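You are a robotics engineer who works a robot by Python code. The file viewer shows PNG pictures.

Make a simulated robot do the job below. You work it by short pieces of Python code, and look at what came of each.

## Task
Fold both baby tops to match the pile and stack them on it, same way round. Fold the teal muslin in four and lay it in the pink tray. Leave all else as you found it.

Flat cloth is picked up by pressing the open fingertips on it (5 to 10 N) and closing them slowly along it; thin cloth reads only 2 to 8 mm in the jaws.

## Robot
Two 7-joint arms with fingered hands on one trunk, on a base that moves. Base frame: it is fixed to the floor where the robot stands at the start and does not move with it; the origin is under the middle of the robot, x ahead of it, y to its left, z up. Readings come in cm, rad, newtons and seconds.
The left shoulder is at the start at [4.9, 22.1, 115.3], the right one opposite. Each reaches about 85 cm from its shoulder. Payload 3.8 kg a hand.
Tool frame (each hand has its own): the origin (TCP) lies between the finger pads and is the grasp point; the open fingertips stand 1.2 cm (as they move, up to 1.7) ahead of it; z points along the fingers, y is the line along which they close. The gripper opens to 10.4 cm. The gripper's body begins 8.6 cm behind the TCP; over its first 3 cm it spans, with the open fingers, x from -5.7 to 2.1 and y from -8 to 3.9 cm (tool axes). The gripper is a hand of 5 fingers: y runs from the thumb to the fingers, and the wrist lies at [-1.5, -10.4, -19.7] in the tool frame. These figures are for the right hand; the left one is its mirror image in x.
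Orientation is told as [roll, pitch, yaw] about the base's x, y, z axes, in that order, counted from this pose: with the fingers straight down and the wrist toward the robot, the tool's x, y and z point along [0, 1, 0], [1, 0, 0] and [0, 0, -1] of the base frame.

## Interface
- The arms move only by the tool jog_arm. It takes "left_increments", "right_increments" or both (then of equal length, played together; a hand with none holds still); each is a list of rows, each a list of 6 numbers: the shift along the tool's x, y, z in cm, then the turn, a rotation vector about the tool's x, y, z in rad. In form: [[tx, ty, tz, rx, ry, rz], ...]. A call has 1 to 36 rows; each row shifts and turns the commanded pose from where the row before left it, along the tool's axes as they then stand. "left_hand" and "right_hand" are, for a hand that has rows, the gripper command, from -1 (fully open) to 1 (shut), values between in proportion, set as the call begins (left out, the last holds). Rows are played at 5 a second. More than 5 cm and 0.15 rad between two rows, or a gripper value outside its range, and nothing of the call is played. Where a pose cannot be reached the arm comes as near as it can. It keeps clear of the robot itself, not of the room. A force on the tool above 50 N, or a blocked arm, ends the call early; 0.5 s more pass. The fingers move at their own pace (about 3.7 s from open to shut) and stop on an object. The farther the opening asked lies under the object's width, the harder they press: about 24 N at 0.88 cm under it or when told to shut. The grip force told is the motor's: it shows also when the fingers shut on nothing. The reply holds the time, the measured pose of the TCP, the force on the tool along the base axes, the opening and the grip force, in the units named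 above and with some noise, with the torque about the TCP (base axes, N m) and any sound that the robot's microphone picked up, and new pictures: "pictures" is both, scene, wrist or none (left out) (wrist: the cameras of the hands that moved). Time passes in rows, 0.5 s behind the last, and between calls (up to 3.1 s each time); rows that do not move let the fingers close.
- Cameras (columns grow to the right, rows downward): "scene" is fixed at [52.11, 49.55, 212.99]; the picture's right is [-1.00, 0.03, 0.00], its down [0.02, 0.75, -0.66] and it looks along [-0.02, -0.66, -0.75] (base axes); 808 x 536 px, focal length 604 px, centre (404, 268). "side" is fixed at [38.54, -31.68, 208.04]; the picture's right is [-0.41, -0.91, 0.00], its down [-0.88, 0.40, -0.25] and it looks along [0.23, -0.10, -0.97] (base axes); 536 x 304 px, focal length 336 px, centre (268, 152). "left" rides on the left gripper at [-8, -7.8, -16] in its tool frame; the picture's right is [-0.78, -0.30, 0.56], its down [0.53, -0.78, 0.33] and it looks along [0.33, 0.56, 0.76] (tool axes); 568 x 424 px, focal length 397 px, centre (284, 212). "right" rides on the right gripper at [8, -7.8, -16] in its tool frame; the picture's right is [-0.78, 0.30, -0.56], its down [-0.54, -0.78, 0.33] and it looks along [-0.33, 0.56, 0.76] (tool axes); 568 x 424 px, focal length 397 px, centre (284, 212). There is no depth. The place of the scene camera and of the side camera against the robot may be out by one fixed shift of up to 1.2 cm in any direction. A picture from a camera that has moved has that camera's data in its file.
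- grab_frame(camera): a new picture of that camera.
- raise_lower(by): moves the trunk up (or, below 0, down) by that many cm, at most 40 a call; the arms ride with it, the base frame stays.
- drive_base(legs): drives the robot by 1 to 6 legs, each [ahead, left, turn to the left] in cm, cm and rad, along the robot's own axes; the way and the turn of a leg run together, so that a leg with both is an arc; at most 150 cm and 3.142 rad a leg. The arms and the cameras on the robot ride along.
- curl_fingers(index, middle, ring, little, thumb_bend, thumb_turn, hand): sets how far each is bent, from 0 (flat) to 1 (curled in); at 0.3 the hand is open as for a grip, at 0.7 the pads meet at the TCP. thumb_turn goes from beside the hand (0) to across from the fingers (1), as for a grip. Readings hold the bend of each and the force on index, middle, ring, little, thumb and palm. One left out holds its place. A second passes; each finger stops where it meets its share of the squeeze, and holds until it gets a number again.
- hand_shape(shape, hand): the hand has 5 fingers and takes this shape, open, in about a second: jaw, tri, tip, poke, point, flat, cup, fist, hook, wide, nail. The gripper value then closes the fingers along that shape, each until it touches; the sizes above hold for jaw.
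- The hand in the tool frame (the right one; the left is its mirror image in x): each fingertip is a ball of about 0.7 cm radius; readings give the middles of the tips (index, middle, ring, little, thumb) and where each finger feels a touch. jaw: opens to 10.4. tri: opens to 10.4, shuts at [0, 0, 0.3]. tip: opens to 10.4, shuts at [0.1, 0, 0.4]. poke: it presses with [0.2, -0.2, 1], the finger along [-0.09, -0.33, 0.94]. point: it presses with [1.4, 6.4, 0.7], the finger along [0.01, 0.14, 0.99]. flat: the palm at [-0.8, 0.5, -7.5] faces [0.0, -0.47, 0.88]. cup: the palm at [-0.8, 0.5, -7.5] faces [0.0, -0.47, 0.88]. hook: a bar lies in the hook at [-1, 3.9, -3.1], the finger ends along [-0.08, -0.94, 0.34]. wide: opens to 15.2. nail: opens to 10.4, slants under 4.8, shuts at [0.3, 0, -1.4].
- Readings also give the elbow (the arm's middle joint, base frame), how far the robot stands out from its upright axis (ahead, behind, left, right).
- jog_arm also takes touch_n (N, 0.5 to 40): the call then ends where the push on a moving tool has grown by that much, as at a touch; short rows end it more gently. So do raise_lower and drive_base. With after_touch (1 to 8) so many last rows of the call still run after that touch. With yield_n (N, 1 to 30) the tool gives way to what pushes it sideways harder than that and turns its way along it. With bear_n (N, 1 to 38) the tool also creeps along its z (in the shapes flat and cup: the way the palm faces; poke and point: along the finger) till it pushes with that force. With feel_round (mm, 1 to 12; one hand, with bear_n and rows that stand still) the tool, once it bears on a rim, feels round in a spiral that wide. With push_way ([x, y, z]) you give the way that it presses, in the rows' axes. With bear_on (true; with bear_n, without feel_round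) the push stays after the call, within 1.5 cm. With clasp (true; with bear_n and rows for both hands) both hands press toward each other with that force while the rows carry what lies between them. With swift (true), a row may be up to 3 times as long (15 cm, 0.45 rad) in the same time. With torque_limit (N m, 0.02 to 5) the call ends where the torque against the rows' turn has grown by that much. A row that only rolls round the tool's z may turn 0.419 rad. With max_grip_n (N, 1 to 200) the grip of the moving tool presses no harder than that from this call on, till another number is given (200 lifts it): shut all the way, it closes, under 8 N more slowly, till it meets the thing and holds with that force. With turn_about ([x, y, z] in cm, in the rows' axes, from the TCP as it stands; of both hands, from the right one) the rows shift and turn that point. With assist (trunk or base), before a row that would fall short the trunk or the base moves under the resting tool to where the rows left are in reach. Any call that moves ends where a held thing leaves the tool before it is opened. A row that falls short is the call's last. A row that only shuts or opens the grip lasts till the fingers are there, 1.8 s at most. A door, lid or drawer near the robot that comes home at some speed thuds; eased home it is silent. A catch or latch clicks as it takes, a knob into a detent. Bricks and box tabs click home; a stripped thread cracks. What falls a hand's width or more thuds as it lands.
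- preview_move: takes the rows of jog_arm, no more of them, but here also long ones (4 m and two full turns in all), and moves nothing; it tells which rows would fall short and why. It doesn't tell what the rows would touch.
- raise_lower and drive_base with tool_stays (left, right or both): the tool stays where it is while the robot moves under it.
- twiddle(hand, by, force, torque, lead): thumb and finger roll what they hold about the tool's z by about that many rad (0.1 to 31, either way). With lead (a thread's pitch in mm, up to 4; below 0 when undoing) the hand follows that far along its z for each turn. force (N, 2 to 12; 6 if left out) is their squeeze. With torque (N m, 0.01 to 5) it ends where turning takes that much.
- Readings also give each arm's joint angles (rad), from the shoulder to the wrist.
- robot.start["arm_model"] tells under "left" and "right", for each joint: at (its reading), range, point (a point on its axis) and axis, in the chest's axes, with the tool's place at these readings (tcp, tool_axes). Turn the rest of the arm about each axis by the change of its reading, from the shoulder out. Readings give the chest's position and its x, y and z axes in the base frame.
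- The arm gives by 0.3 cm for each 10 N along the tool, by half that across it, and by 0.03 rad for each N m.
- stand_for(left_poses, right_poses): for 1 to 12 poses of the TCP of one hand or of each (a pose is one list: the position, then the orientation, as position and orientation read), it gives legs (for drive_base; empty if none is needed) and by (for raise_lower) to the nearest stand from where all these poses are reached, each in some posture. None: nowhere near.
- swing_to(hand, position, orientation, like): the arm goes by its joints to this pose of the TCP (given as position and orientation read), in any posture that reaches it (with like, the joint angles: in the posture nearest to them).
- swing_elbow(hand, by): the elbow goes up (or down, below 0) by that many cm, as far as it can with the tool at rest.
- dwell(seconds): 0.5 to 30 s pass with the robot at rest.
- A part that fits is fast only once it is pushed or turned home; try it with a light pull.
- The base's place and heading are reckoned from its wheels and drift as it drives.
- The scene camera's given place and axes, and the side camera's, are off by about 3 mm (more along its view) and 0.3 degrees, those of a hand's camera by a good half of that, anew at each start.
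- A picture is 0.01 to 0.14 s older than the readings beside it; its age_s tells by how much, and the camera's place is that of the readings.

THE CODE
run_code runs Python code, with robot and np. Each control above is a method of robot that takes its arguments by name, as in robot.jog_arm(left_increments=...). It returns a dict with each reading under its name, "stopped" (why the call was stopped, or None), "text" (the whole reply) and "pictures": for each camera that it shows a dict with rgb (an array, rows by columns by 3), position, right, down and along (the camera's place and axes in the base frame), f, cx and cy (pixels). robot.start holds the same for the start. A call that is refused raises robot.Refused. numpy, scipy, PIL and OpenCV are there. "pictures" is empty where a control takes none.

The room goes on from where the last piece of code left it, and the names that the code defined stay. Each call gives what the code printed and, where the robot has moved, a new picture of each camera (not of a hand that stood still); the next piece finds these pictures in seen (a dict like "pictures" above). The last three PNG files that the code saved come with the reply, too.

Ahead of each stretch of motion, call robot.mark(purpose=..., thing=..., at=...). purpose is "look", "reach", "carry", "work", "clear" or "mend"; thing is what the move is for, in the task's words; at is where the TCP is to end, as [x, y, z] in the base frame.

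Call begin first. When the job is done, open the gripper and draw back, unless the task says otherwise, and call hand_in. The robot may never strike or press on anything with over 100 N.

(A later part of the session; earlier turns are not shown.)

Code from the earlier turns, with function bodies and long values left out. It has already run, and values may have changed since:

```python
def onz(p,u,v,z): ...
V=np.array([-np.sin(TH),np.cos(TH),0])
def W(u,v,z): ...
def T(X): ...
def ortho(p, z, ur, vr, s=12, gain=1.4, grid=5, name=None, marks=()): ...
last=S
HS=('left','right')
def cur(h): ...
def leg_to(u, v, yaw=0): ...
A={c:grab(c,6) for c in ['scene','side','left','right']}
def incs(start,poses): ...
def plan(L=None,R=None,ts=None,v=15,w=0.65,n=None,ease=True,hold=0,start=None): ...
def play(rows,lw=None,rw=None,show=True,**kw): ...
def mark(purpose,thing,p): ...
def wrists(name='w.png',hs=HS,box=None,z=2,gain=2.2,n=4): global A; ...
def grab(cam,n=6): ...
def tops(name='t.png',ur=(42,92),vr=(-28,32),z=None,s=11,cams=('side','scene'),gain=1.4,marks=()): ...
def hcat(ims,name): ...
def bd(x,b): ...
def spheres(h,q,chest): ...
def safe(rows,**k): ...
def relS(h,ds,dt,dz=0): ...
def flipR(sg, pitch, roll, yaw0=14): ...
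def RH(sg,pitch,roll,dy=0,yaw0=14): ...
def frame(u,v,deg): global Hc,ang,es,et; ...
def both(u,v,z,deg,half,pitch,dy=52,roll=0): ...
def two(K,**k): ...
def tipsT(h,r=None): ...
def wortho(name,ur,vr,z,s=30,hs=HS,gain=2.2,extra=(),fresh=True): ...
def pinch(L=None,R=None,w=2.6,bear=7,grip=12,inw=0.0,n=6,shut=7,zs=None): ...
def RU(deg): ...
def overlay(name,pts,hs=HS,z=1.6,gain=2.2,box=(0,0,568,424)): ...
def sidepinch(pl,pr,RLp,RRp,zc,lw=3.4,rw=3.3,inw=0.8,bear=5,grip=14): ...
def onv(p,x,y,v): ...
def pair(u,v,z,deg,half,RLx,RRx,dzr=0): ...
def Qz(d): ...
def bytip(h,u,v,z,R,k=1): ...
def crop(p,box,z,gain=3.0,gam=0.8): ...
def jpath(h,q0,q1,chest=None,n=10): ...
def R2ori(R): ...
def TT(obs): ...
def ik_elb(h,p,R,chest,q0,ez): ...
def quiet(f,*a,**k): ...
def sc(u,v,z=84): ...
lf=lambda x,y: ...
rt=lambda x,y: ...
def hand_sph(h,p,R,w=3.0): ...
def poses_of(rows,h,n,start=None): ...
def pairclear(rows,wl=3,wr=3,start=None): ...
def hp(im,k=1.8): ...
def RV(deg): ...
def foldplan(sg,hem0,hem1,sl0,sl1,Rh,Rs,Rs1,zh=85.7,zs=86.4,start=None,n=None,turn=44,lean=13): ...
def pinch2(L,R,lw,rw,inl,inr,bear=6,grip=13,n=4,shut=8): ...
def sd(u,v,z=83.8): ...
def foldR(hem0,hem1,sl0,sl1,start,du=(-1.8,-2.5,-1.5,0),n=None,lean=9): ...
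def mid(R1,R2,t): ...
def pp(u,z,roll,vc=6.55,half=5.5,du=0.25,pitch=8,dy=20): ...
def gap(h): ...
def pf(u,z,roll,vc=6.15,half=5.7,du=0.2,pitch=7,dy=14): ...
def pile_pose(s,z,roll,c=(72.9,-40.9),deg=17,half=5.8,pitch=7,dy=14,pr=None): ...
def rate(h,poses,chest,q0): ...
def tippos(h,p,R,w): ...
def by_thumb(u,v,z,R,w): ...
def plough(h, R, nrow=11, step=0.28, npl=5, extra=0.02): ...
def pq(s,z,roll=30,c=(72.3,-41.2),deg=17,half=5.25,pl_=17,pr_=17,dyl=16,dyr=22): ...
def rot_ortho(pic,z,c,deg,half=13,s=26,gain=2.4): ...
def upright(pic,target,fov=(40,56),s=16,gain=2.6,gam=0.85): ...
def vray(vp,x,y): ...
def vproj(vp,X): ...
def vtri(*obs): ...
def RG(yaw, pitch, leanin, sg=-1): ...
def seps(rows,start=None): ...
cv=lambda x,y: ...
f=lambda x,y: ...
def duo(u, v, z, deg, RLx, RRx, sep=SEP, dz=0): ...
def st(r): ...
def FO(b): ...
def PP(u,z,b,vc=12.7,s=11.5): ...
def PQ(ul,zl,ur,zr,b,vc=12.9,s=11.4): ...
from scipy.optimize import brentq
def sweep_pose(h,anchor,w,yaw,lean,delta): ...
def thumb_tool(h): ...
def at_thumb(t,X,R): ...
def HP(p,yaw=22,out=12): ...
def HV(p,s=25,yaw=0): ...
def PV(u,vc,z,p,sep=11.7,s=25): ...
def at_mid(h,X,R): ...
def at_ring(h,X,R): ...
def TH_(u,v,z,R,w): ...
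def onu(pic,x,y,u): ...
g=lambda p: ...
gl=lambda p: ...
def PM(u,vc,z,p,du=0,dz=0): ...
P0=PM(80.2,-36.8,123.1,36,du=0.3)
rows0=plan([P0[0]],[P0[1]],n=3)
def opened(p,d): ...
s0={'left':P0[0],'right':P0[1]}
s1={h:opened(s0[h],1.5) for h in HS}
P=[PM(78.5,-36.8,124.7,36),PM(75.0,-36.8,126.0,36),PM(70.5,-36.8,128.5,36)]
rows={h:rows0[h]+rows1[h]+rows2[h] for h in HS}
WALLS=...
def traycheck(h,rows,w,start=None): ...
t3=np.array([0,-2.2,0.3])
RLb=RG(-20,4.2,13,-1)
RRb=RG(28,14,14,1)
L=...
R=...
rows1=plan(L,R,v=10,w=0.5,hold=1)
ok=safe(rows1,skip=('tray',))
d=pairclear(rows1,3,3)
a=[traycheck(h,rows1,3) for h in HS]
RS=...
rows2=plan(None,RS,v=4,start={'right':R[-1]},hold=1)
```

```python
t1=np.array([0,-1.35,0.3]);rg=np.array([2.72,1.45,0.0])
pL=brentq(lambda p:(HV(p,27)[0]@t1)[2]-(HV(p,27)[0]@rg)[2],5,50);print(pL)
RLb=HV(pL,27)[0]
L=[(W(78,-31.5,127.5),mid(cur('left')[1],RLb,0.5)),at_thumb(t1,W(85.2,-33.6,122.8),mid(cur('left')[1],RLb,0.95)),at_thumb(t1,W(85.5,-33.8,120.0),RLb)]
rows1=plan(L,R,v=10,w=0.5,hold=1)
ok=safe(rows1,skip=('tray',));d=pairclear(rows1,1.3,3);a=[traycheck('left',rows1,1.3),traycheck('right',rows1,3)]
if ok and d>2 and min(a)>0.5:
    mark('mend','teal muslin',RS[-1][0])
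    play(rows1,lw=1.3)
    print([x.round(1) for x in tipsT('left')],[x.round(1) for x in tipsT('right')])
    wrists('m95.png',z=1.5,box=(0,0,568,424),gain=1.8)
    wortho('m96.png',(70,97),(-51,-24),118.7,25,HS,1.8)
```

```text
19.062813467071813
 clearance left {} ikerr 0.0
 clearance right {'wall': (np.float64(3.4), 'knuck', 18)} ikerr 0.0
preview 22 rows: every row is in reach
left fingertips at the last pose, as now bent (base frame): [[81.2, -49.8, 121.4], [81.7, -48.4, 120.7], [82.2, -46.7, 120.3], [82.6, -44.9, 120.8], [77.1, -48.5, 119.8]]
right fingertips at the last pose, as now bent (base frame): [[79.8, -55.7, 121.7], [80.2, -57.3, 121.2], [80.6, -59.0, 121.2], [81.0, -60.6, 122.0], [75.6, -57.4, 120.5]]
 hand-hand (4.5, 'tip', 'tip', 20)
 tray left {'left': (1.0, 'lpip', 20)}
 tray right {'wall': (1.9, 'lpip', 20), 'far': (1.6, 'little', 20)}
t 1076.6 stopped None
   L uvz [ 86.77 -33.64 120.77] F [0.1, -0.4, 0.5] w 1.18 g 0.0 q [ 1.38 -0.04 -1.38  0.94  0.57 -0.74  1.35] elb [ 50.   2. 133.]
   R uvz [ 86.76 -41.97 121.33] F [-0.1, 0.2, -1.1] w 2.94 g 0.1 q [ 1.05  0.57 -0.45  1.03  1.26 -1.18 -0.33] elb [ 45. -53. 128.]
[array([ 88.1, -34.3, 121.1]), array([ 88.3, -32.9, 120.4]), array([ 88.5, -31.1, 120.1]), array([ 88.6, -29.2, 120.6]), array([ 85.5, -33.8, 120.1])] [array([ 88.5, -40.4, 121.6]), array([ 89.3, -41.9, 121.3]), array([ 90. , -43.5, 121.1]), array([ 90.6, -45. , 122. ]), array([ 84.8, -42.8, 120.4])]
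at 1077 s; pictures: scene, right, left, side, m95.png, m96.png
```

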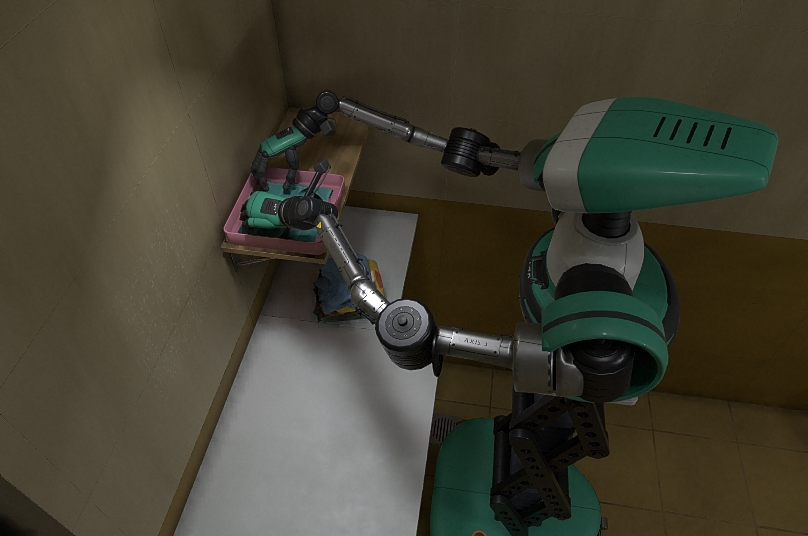

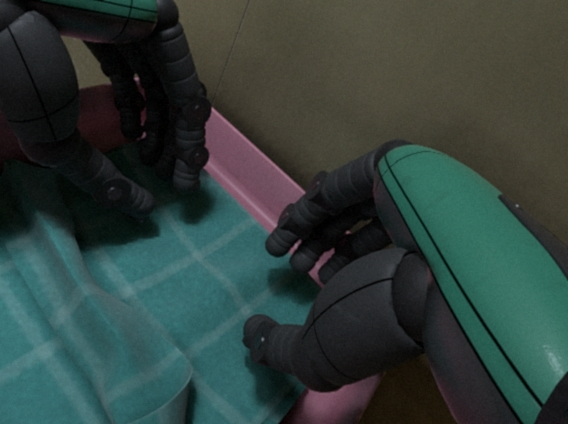

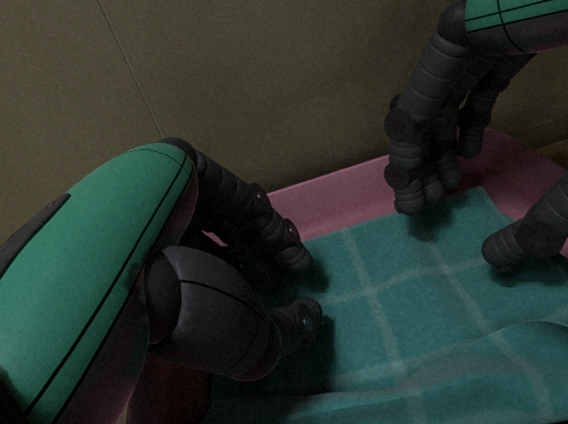

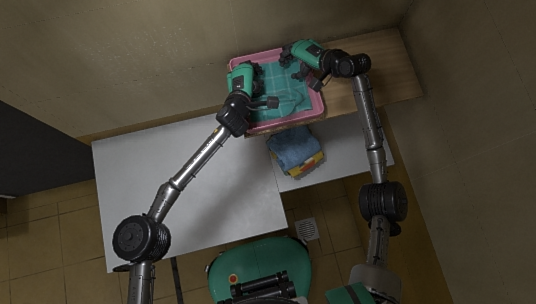

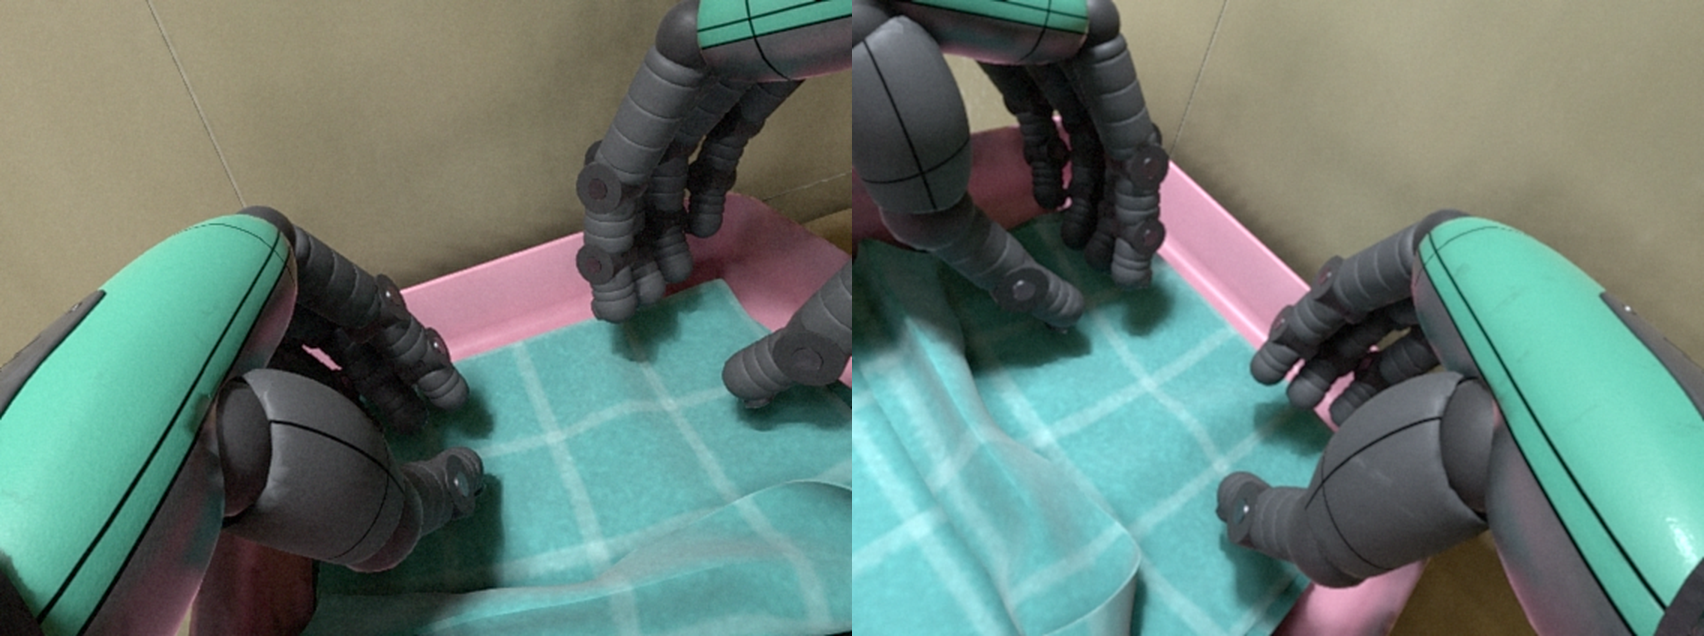

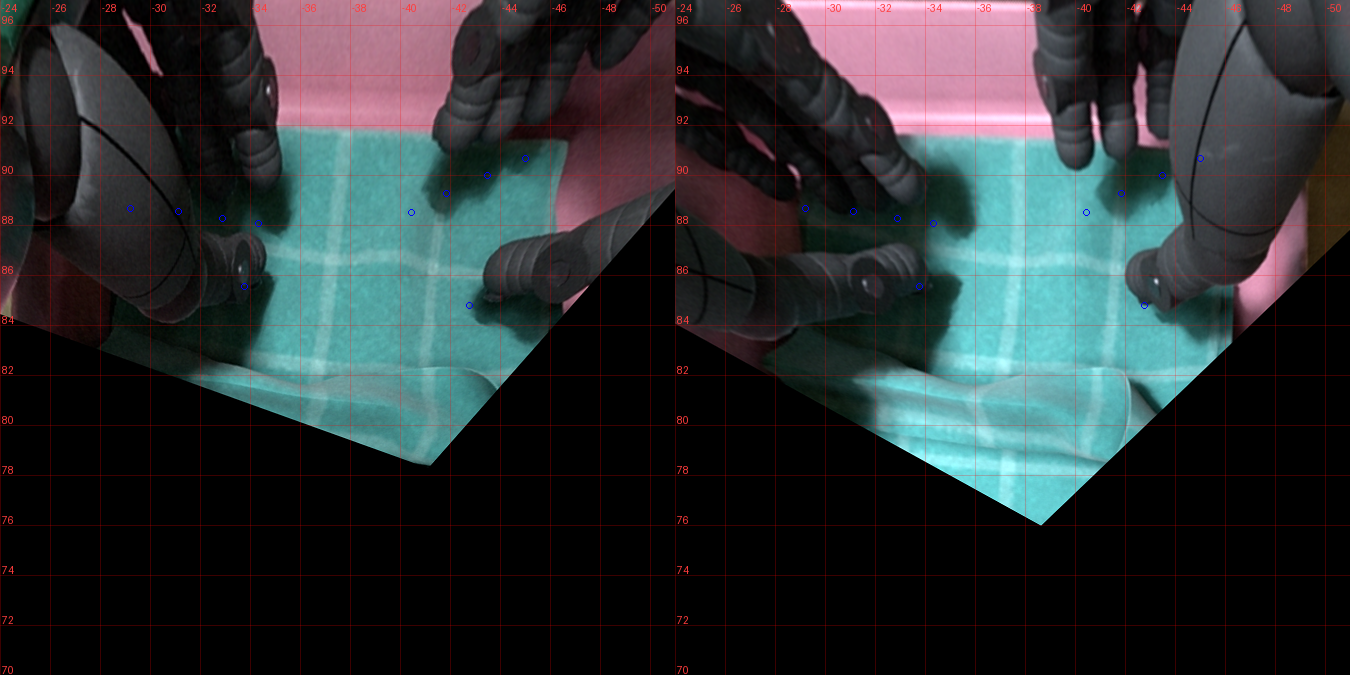

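```python
rowsA=plan([at_thumb(t1,W(85.6,-34.8,119.0),RLb)],None,n=4,hold=4)
a=traycheck('left',plan([at_thumb(t1,W(85.6,-34.8,118.6),RLb)],None,n=4),1.3)
if a>0.3:
    mark('work','teal muslin',W(77.5,-42.8,120))
    play(rowsA,bear_n=4)
    tl_=tipsT('left');print([x.round(2) for x in tl_],last['left_finger forces'],last['left_moment'])
    z0=tl_[4][2]
    RS=[at_thumb(t3,W(84.0,-42.5,z0+0.75),RRb),at_thumb(t3,W(80.5,-42.7,z0+1.05),RRb),at_thumb(t3,W(77.7,-43.2,z0+0.8),RRb),at_thumb(t3,W(75.8,-43.6,z0+0.45),RRb)]
    rows2=plan(None,RS,v=4,hold=1)
    rr={'left':[[0.]*6]*len(rows2['right']),'right':rows2['right']}
    if safe(rows2,skip=('tray',)) and traycheck('right',rows2,3)>0.4 and pairclear(rr,1.3,3)>2 and 118<z0<119.3:
        play(rows2)
        print(tipsT('right')[4])
    wrists('m97.png',z=1.5,box=(0,0,568,424),gain=1.8)
    tops('m98.png',ur=(66,102),vr=(-56,-18),z=118.6,s=18)
```

```text
tray left {'left': (0.5, 'lpip', 2)}
t 1078.6 stopped None
   L uvz [ 86.86 -34.79 119.58] F [0.4, 0.1, 5.0] w 1.15 g 0.1 q [ 1.36 -0.1  -1.38  0.86  0.57 -0.71  1.34] elb [ 50.   0. 132.]
   R uvz [ 86.66 -41.95 121.4 ] F [-0.4, 0.5, -1.0] w 2.94 g 0.1 q [ 1.05  0.57 -0.45  1.03  1.26 -1.18 -0.33] elb [ 45. -53. 128.]
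[array([ 88.16, -35.5 , 119.92]), array([ 88.35, -34.04, 119.21]), array([ 88.61, -32.3 , 118.87]), array([ 88.74, -30.36, 119.35]), array([ 85.77, -35.05, 118.87])] [0.0, 0.0, 0.0, 0.0, 0.1, 0.0] [0.05, 0.04, 0.03]
 clearance right {'wall': (np.float64(3.5), 'knuck', 0)} ikerr 0.0
preview 26 rows: every row is in reach
right fingertips at the last pose, as now bent (base frame): [[70.8, -55.0, 120.4], [71.2, -56.6, 119.9], [71.7, -58.3, 119.9], [72.1, -59.9, 120.7], [66.7, -56.7, 119.3]]
 tray right {'right': (2.0, 'th', 25), 'far': (1.6, 'little', 0), 'wall': (2.0, 'lpip', 0), 'front': (1.2, 'ip', 24)}
 hand-hand (3.2, 'tip', 'tip', 7)
t 1084.6 stopped None
   L uvz [ 86.82 -34.86 119.68] F [0.4, -0.1, 6.3] w 1.3 g 0.1 q [ 1.36 -0.1  -1.38  0.86  0.57 -0.71  1.34] elb [ 50.   0. 132.]
   R uvz [ 77.8  -42.85 120.05] F [-0.1, 0.6, -0.7] w 2.94 g 0.1 q [ 0.7   0.81 -0.32  1.54  1.33 -1.17 -0.15] elb [ 37. -59. 124.]
[ 75.85 -43.69 119.15]
at 1085 s; pictures: scene, right, left, side, m97.png, m98.png
```

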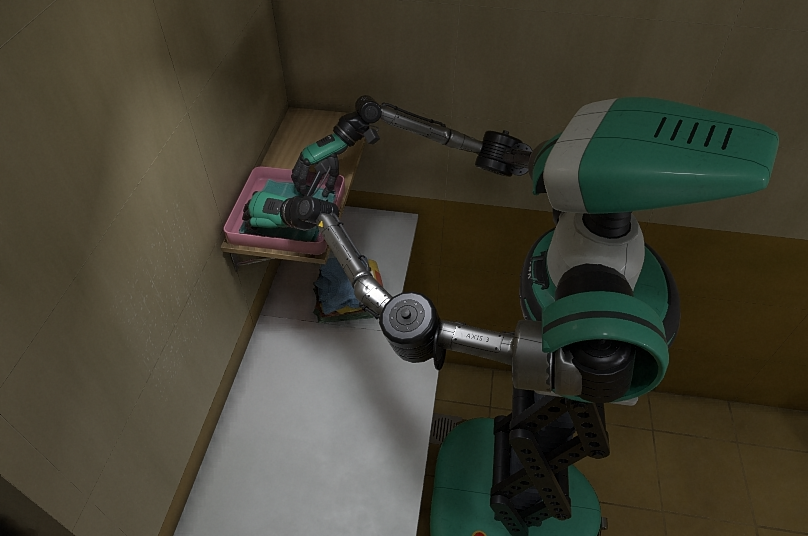

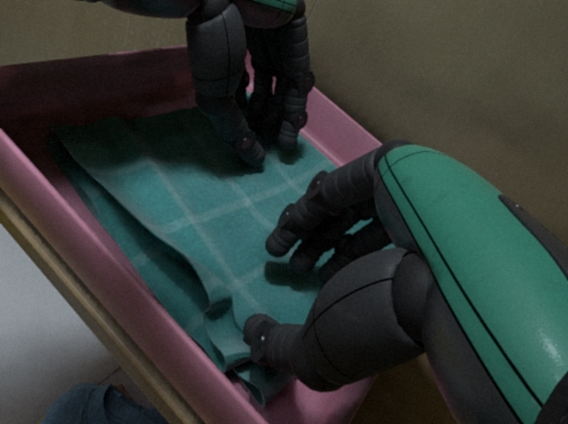

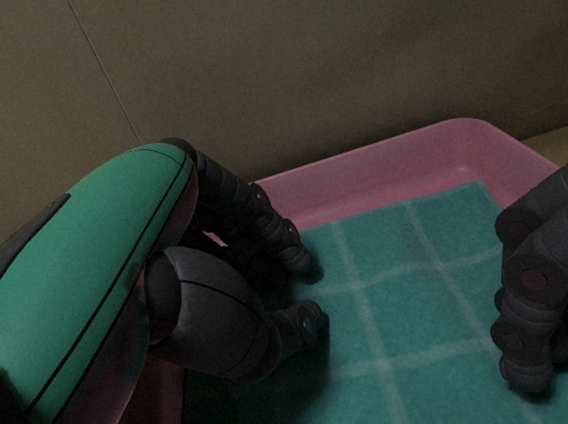

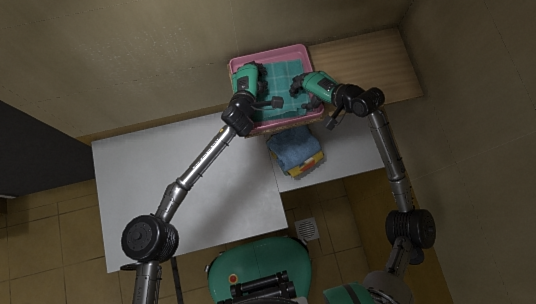

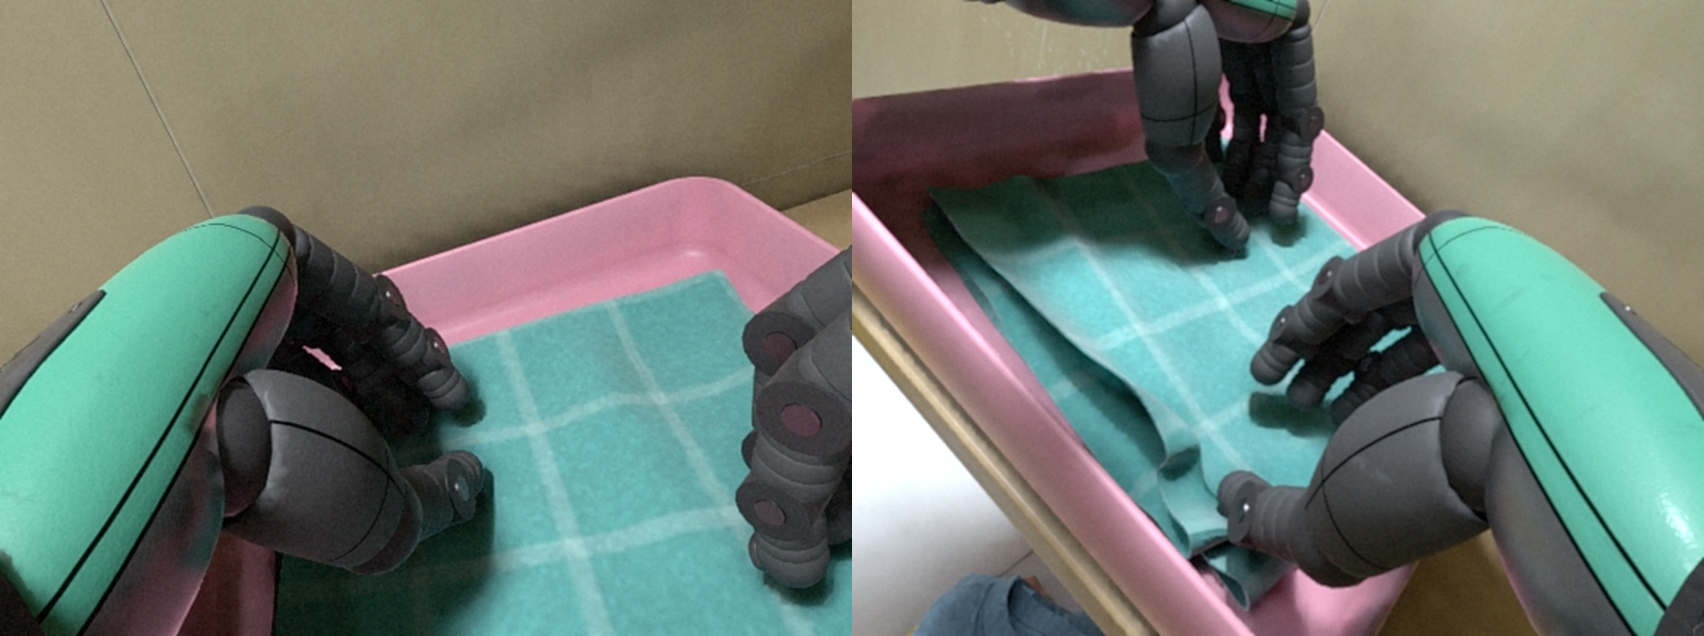

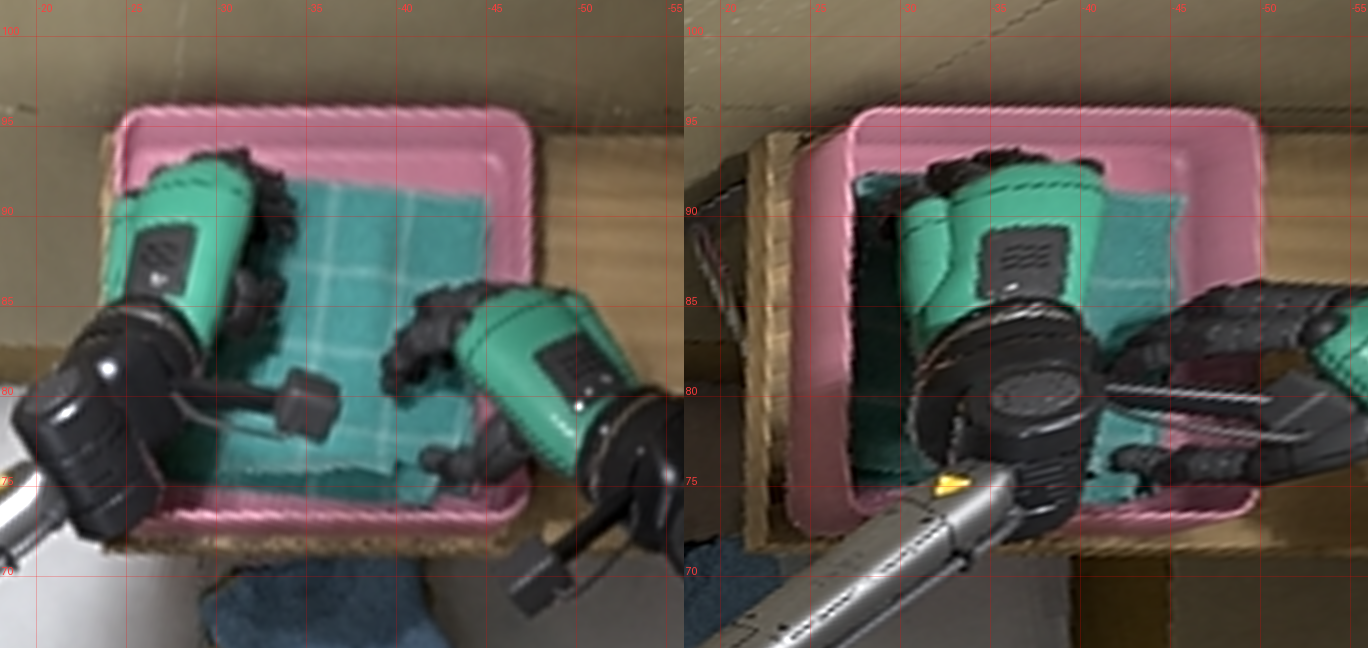

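```python
A['right']=grab('right',8)
im,vp=upright(A['right'],W(76,-37.5,119),(56,40),22,2.2);im.save('m99.png')
ortho(A['right'],118.9,(70,90),(-49,-26),36,2.0).save('m100.png')
```

```text
at 1085 s; pictures: m99.png, m100.png
```

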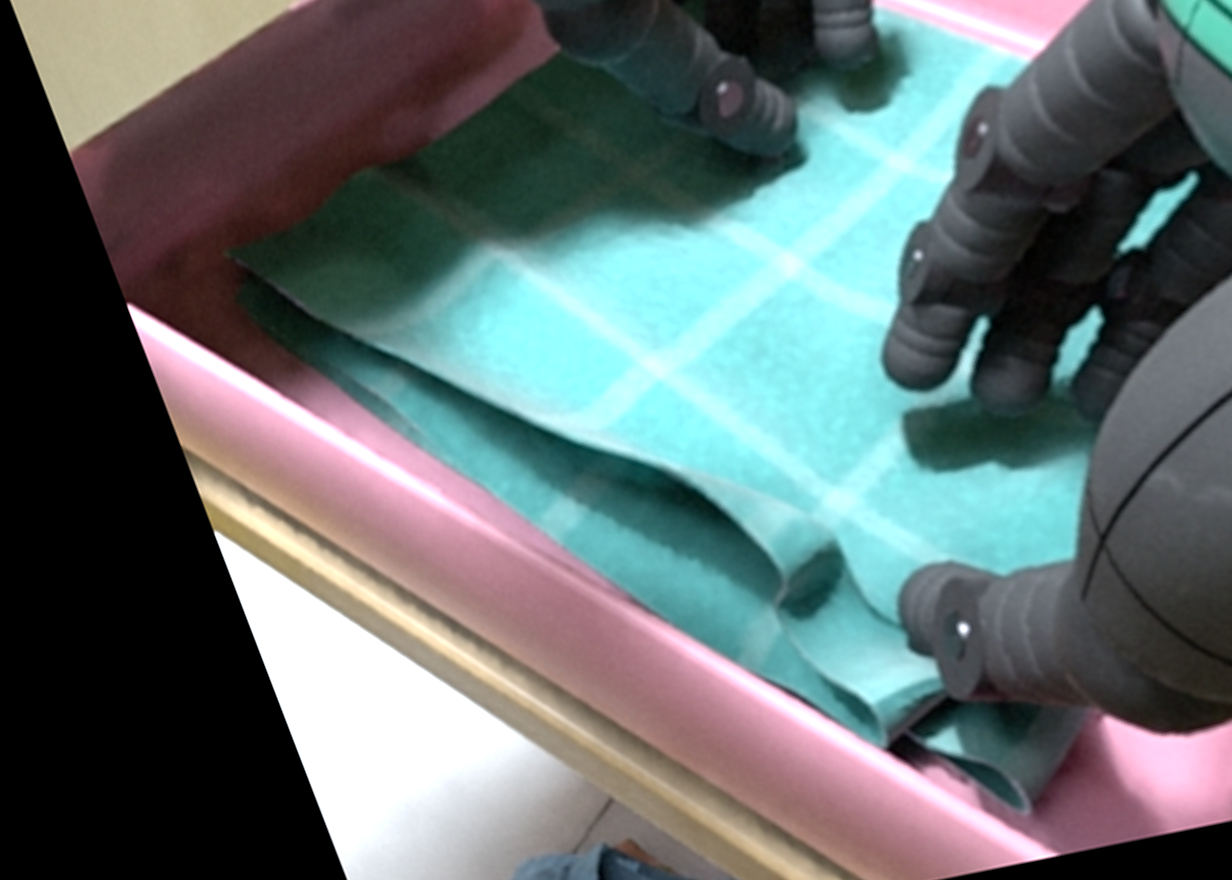

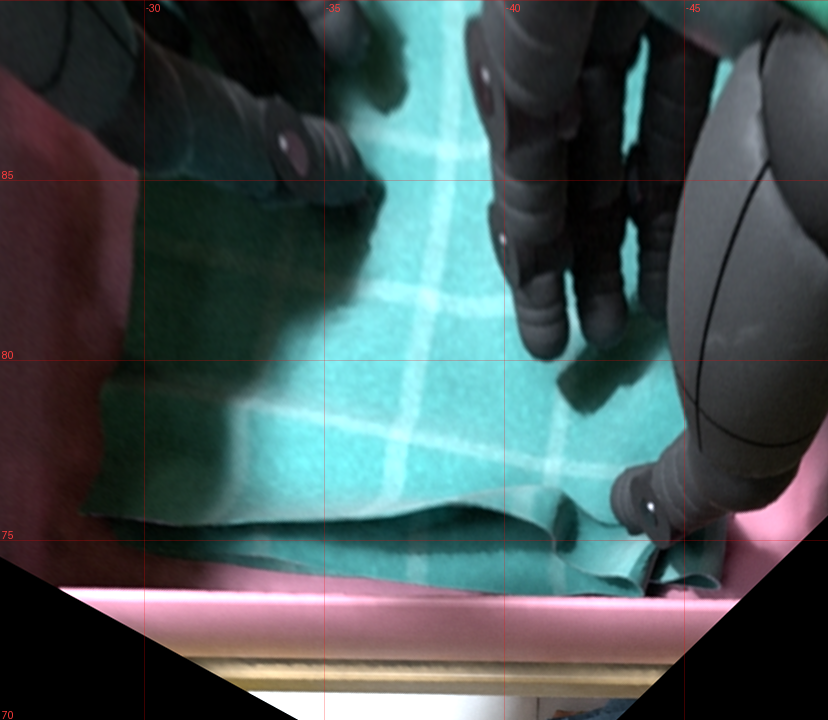

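```python
RS=[at_thumb(t3,W(75.8,-43.7,z0+0.2),RRb),at_thumb(t3,W(75.7,-45.2,z0+0.2),RRb)]
rows=plan(None,RS,v=2.5,hold=1)
if safe(rows,skip=('tray',)) and traycheck('right',rows,3)>0.3:
    mark('work','teal muslin',RS[-1][0])
    play(rows)
    print(tipsT('right')[4])
    A['right']=grab('right',8)
    im,vp=upright(A['right'],W(76,-38.5,119),(56,40),22,2.2);im.save('m101.png')
```

```text
clearance right {} ikerr 0.0
preview 10 rows: every row is in reach
right fingertips at the last pose, as now bent (base frame): [[70.4, -56.5, 120.2], [70.8, -58.1, 119.8], [71.2, -59.8, 119.7], [71.6, -61.4, 120.6], [66.2, -58.2, 119.1]]
 tray right {'front': (1.1, 'th', 9), 'right': (0.4, 'tip', 9)}
t 1087.3 stopped None
   L uvz [ 86.79 -34.87 119.69] F [-0.1, -0.2, 6.4] w 1.15 g 0.0 q [ 1.36 -0.1  -1.38  0.86  0.57 -0.71  1.34] elb [ 50.   0. 132.]
   R uvz [ 77.63 -44.44 119.92] F [-0.3, 0.3, -1.1] w 2.98 g 0.0 q [ 0.7   0.85 -0.32  1.52  1.37 -1.17 -0.18] elb [ 36. -60. 124.]
[ 75.67 -45.28 119.04]
at 1087 s; pictures: scene, right, side, m101.png
```

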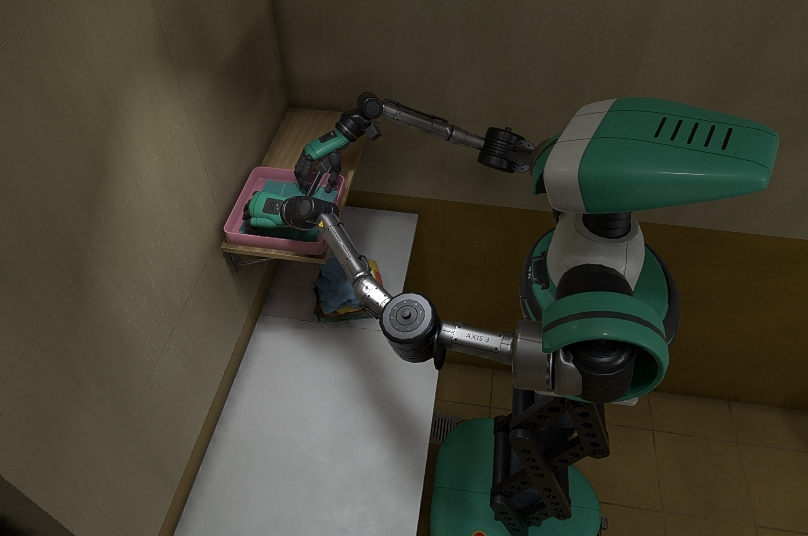

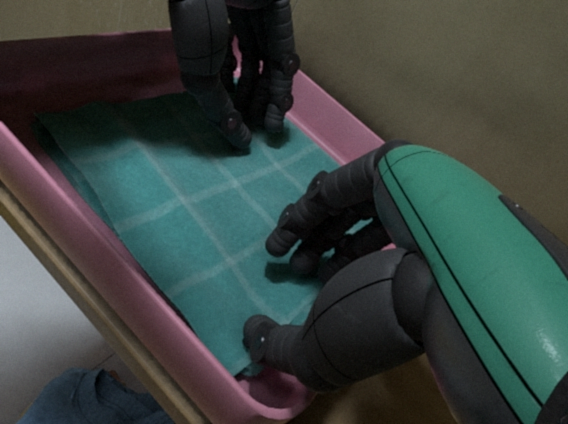

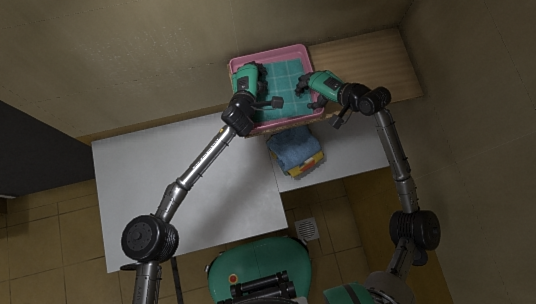

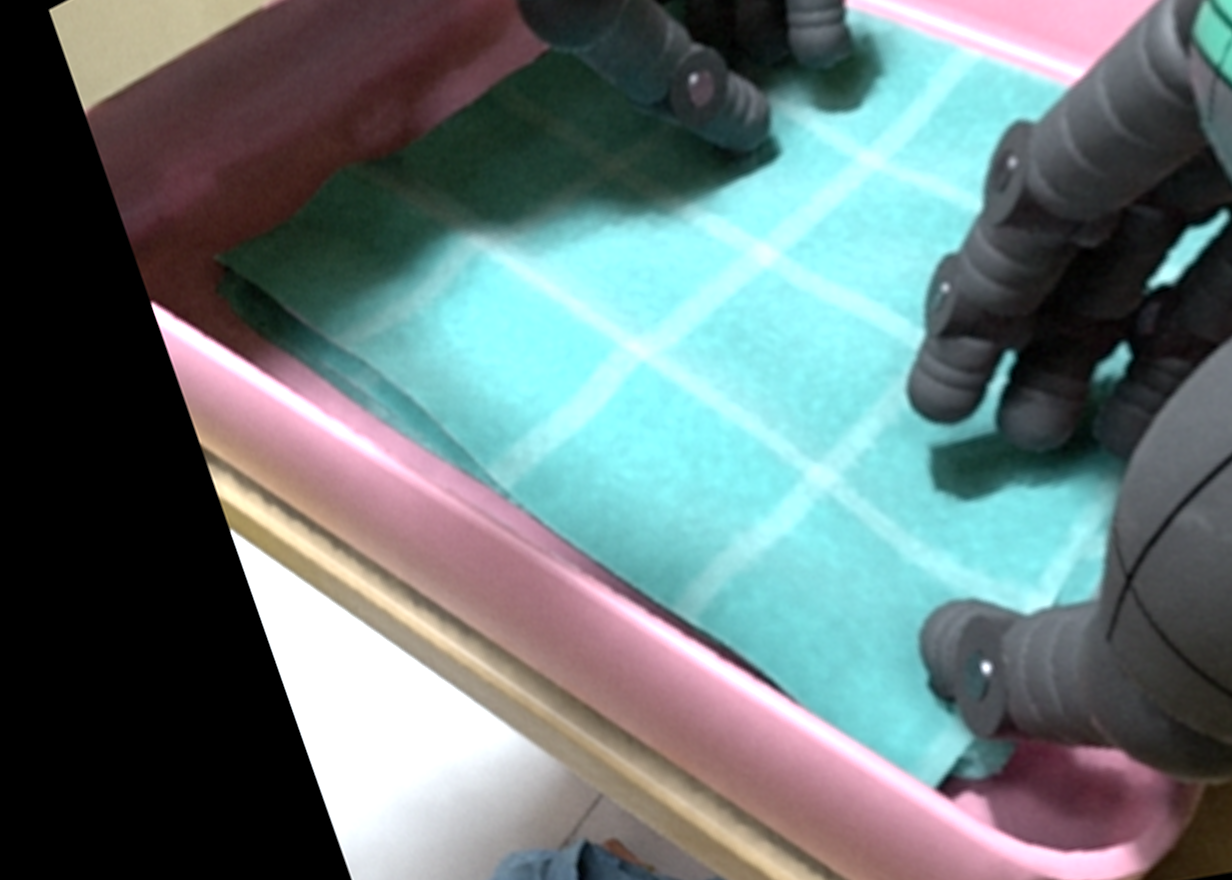

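```python
pl,Rl=cur('left');pr,Rr=cur('right')
a,c=HV(32,24)
L=[(pl+W(-0.2,-0.1,3.5),Rl),(W(81,-32,128.5),mid(Rl,a,0.4)),(W(70,-24,131),mid(Rl,a,0.8)),(W(62,-15,130),a)]
R=[(pr+W(0,0.3,3.5),Rr),(W(75,-43.5,128.5),mid(Rr,c,0.4)),(W(68,-40,131),mid(Rr,c,0.8)),(W(63,-34,130),c)]
rows=plan(L,R,v=13,w=0.55,hold=1)
ok=safe(rows,skip=('tray',));d=pairclear(rows,3,3);a_=[traycheck('left',rows,1.3),traycheck('right',rows,3)]
if ok and d>2 and min(a_)>0.15:
    mark('clear','teal muslin',R[-1][0])
    n=len(rows['left']);k=n//3
    play({h:x[:k] for h,x in rows.items()},show=False)
    play({h:x[k:] for h,x in rows.items()},lw=8,rw=8)
    wrists('m102.png',z=1.5,box=(0,0,568,424),gain=1.8)
    tops('m103.png',ur=(66,102),vr=(-56,-18),z=118.6,s=18)
```

```text
clearance left {'shelf': (np.float64(3.8), 'thumb', 0)} ikerr 0.0
 clearance right {} ikerr 0.9
preview 28 rows: right hand would fall short: row 26 (row 26: joint 4 at its end (1 is at the shoulder); short by 0.8 cm and 0.017 rad; the last pose is in reach with the trunk moved by -10.0 cm; with assist the robot looks for a place from which the rows are in reach)
left fingertips at the last pose, as now bent (base frame): [[59.2, -27.0, 130.2], [59.8, -25.5, 129.6], [60.4, -23.9, 129.4], [60.6, -22.0, 129.9], [57.1, -26.0, 128.6]]
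right fingertips at the last pose, as now bent (base frame): [[57.9, -44.5, 131.1], [57.9, -46.0, 130.4], [57.8, -47.8, 130.2], [57.3, -49.5, 130.7], [54.0, -44.3, 128.5]]
 hand-hand (7.6, 'th', 'tip', 8)
 tray left {'left': (1.0, 'lpip', 0)}
 tray right {'front': (1.2, 'ip', 1), 'right': (0.4, 'tip', 2)}
at 1087 s; pictures: scene, side
```

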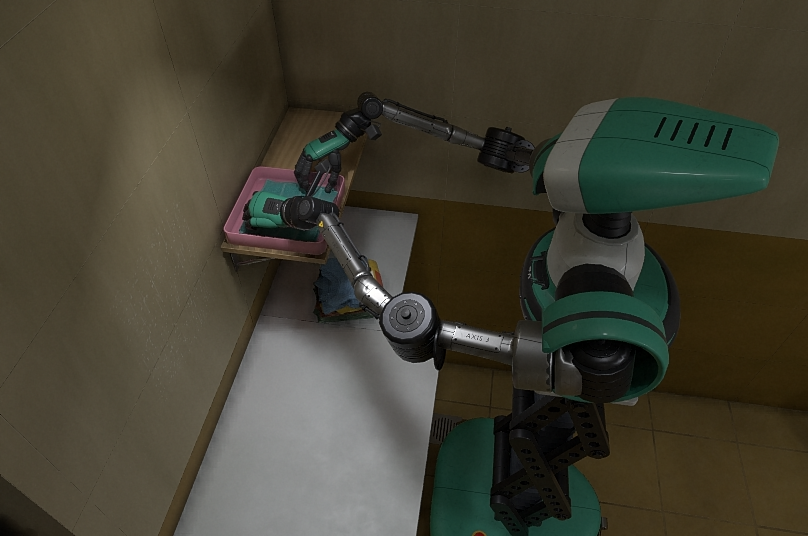

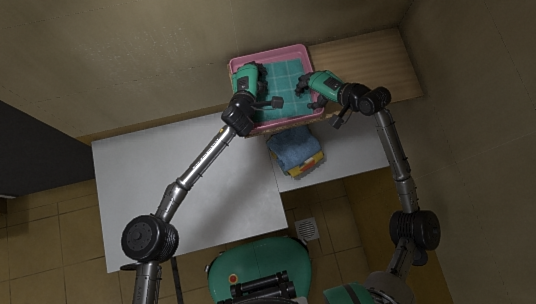

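```python
a,c=HV(24,22)
L=[(pl+W(-0.2,-0.1,3.5),Rl),(W(81,-31.5,128.5),mid(Rl,a,0.4)),(W(72,-22,130.5),mid(Rl,a,0.8)),(W(65,-11,129.5),a)]
R=[(pr+W(0,0.3,3.5),Rr),(W(75.5,-43,128),mid(Rr,c,0.4)),(W(70,-38.5,130),mid(Rr,c,0.8)),(W(65,-32,129.5),c)]
rows=plan(L,R,v=13,w=0.55,hold=1)
ok=safe(rows,skip=('tray',));d=pairclear(rows,3,3);a_=[traycheck('left',rows,1.3),traycheck('right',rows,3)]
if ok and d>2 and min(a_)>0.15:
    mark('clear','teal muslin',R[-1][0])
    n=len(rows['left']);k=n//3+1
    play({h:x[:k] for h,x in rows.items()},show=False)
    play({h:x[k:] for h,x in rows.items()},lw=10.4,rw=10.4)
    wrists('m102.png',z=1.5,box=(0,0,568,424),gain=1.8)
    tops('m103.png',ur=(66,102),vr=(-56,-18),z=118.6,s=18)
```

```text
clearance left {'shelf': (np.float64(3.8), 'thumb', 0)} ikerr 0.0
 clearance right {} ikerr 0.0
preview 27 rows: every row is in reach
left fingertips at the last pose, as now bent (base frame): [[63.0, -23.6, 129.5], [63.5, -22.1, 128.9], [64.0, -20.4, 128.7], [64.3, -18.6, 129.3], [60.7, -22.6, 128.2]]
right fingertips at the last pose, as now bent (base frame): [[60.4, -42.9, 130.3], [60.3, -44.5, 129.7], [60.0, -46.2, 129.4], [59.7, -47.9, 130.0], [56.2, -42.7, 128.3]]
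 hand-hand (7.5, 'cam', 'cam', 12)
 tray left {'left': (1.0, 'lpip', 0)}
 tray right {'front': (1.2, 'ip', 1), 'right': (0.4, 'tip', 2)}
t 1093.7 stopped None
   L uvz [ 64.88 -11.11 129.09] F [0.2, -0.4, 0.4] w 9.7 g 0.1 q [ 1.55  1.02 -1.43  2.4   0.63 -1.15  1.62] elb [ 39.  29. 138.]
   R uvz [ 65.02 -31.99 129.42] F [0.1, 0.2, -1.0] w 9.8 g 0.1 q [ 0.42  0.97 -0.19  2.44  0.76 -1.22  0.96] elb [ 31. -62. 124.]
at 1096 s; pictures: scene, right, left, side, m102.png, m103.png
```

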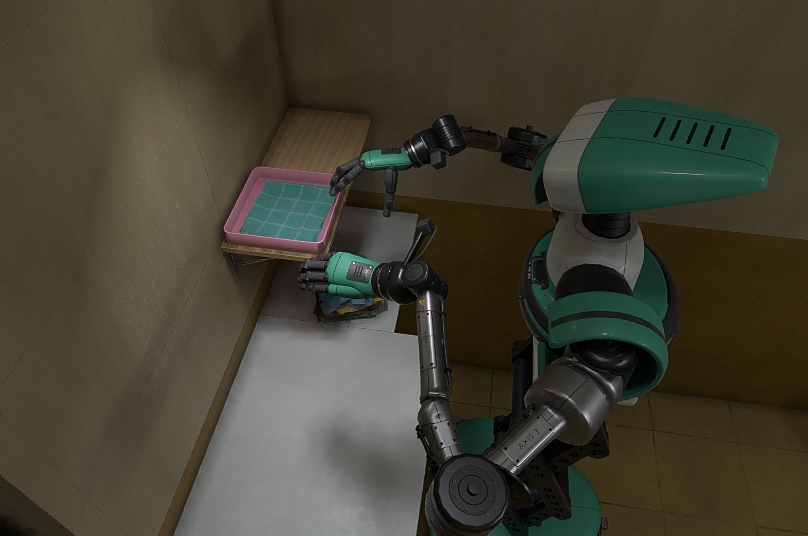

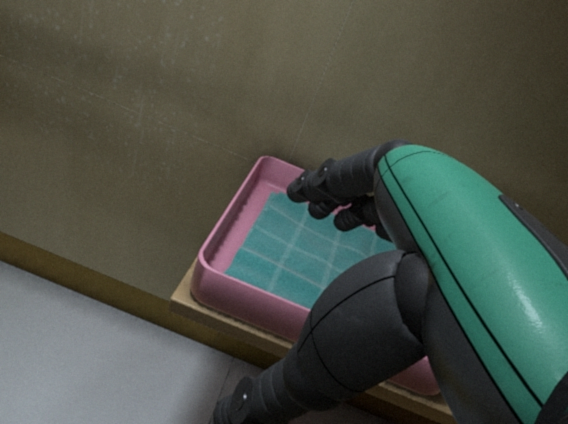

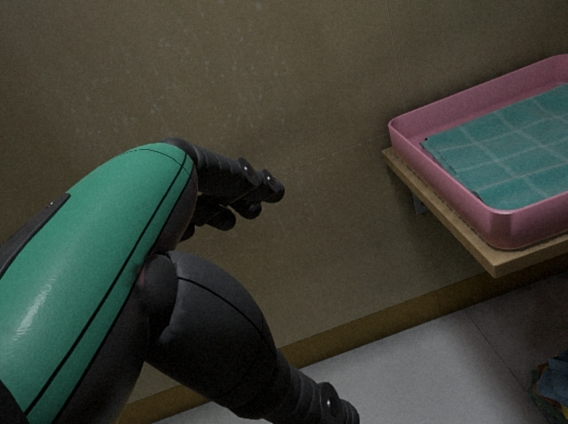

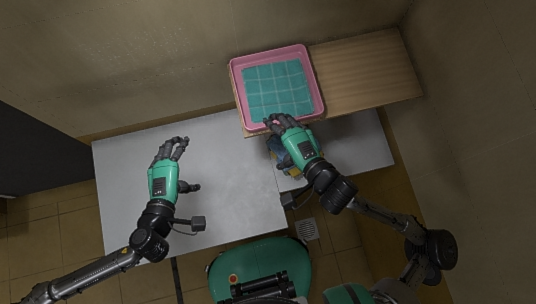

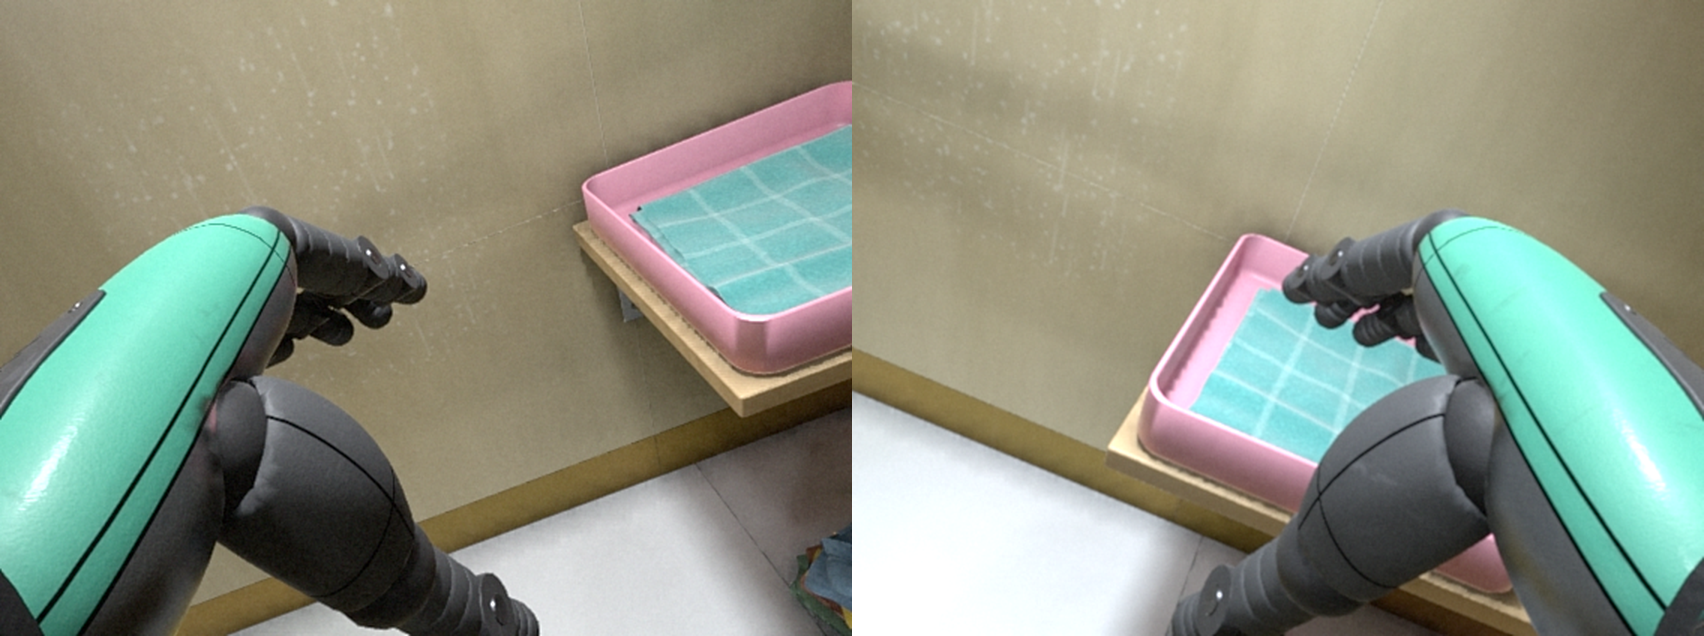

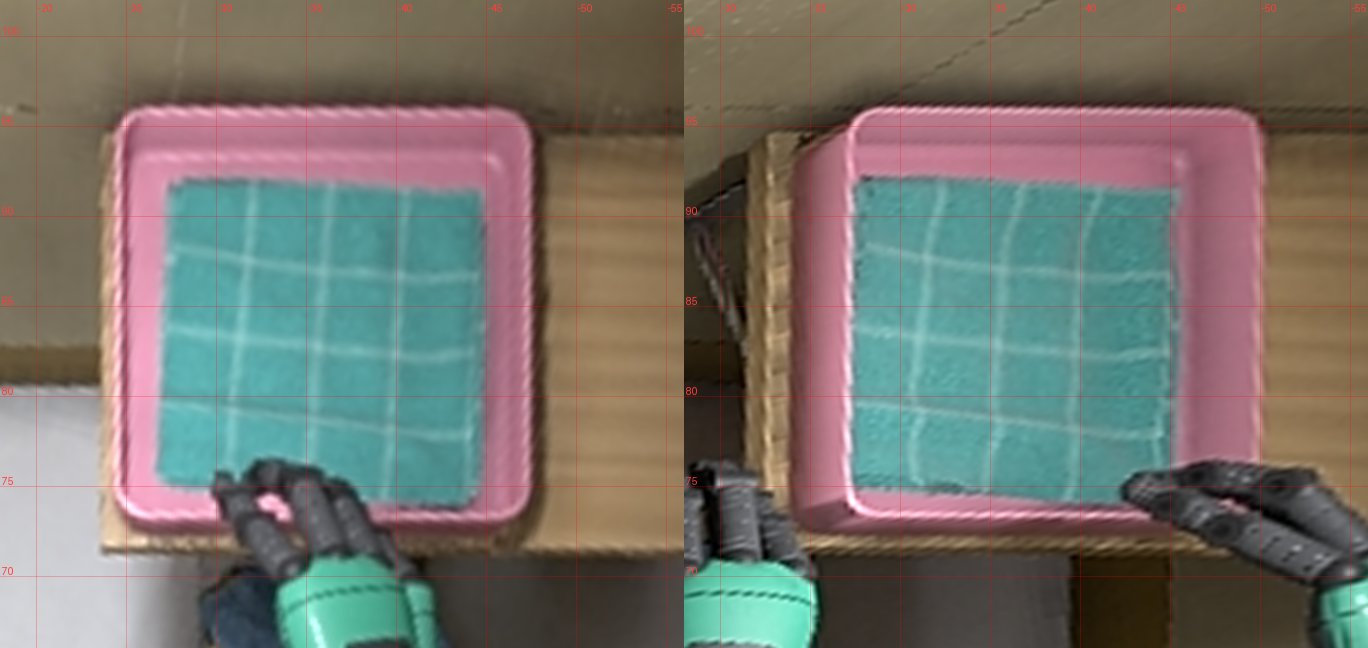

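```python
from PIL import Image
for c in ['scene','side']:
    r=robot.grab_frame(camera=c)
    p=r['pictures'][c] if 'pictures' in r else r
    im=Image.fromarray(p['rgb'].astype('uint8'))
    im=im.resize((im.width*2,im.height*2),Image.LANCZOS)
    im.save(f'fin_{c}.png')
import inspect
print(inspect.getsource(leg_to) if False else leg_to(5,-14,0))
print(last['text'] if isinstance(last,dict) and 'text' in last else type(last))
```

```text
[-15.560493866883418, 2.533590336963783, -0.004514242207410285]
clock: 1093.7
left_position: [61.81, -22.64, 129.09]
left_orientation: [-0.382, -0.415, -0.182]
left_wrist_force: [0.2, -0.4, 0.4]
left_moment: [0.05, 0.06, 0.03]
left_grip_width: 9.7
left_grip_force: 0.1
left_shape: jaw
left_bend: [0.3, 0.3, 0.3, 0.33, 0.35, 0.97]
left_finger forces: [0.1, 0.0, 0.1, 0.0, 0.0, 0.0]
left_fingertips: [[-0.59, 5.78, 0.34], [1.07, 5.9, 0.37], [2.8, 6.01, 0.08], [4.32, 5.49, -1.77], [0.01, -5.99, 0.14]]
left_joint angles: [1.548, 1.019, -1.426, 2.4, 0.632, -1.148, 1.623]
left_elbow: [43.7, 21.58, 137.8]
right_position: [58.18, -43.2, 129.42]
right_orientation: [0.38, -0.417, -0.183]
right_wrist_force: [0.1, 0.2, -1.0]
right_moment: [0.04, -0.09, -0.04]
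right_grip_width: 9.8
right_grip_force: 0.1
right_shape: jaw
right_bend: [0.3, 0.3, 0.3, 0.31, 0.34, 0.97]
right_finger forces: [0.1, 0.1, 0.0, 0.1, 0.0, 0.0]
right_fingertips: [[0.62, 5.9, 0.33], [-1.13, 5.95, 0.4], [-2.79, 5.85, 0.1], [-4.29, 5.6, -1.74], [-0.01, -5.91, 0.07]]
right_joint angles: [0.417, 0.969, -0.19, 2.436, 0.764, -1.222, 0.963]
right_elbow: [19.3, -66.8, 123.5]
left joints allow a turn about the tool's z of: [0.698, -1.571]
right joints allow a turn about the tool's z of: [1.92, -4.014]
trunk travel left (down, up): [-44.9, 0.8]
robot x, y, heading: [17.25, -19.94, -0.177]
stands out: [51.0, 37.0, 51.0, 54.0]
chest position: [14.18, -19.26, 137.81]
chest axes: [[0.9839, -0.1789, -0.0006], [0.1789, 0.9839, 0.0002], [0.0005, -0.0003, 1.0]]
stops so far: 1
at 1099 s; pictures: fin_scene.png, fin_side.png
```

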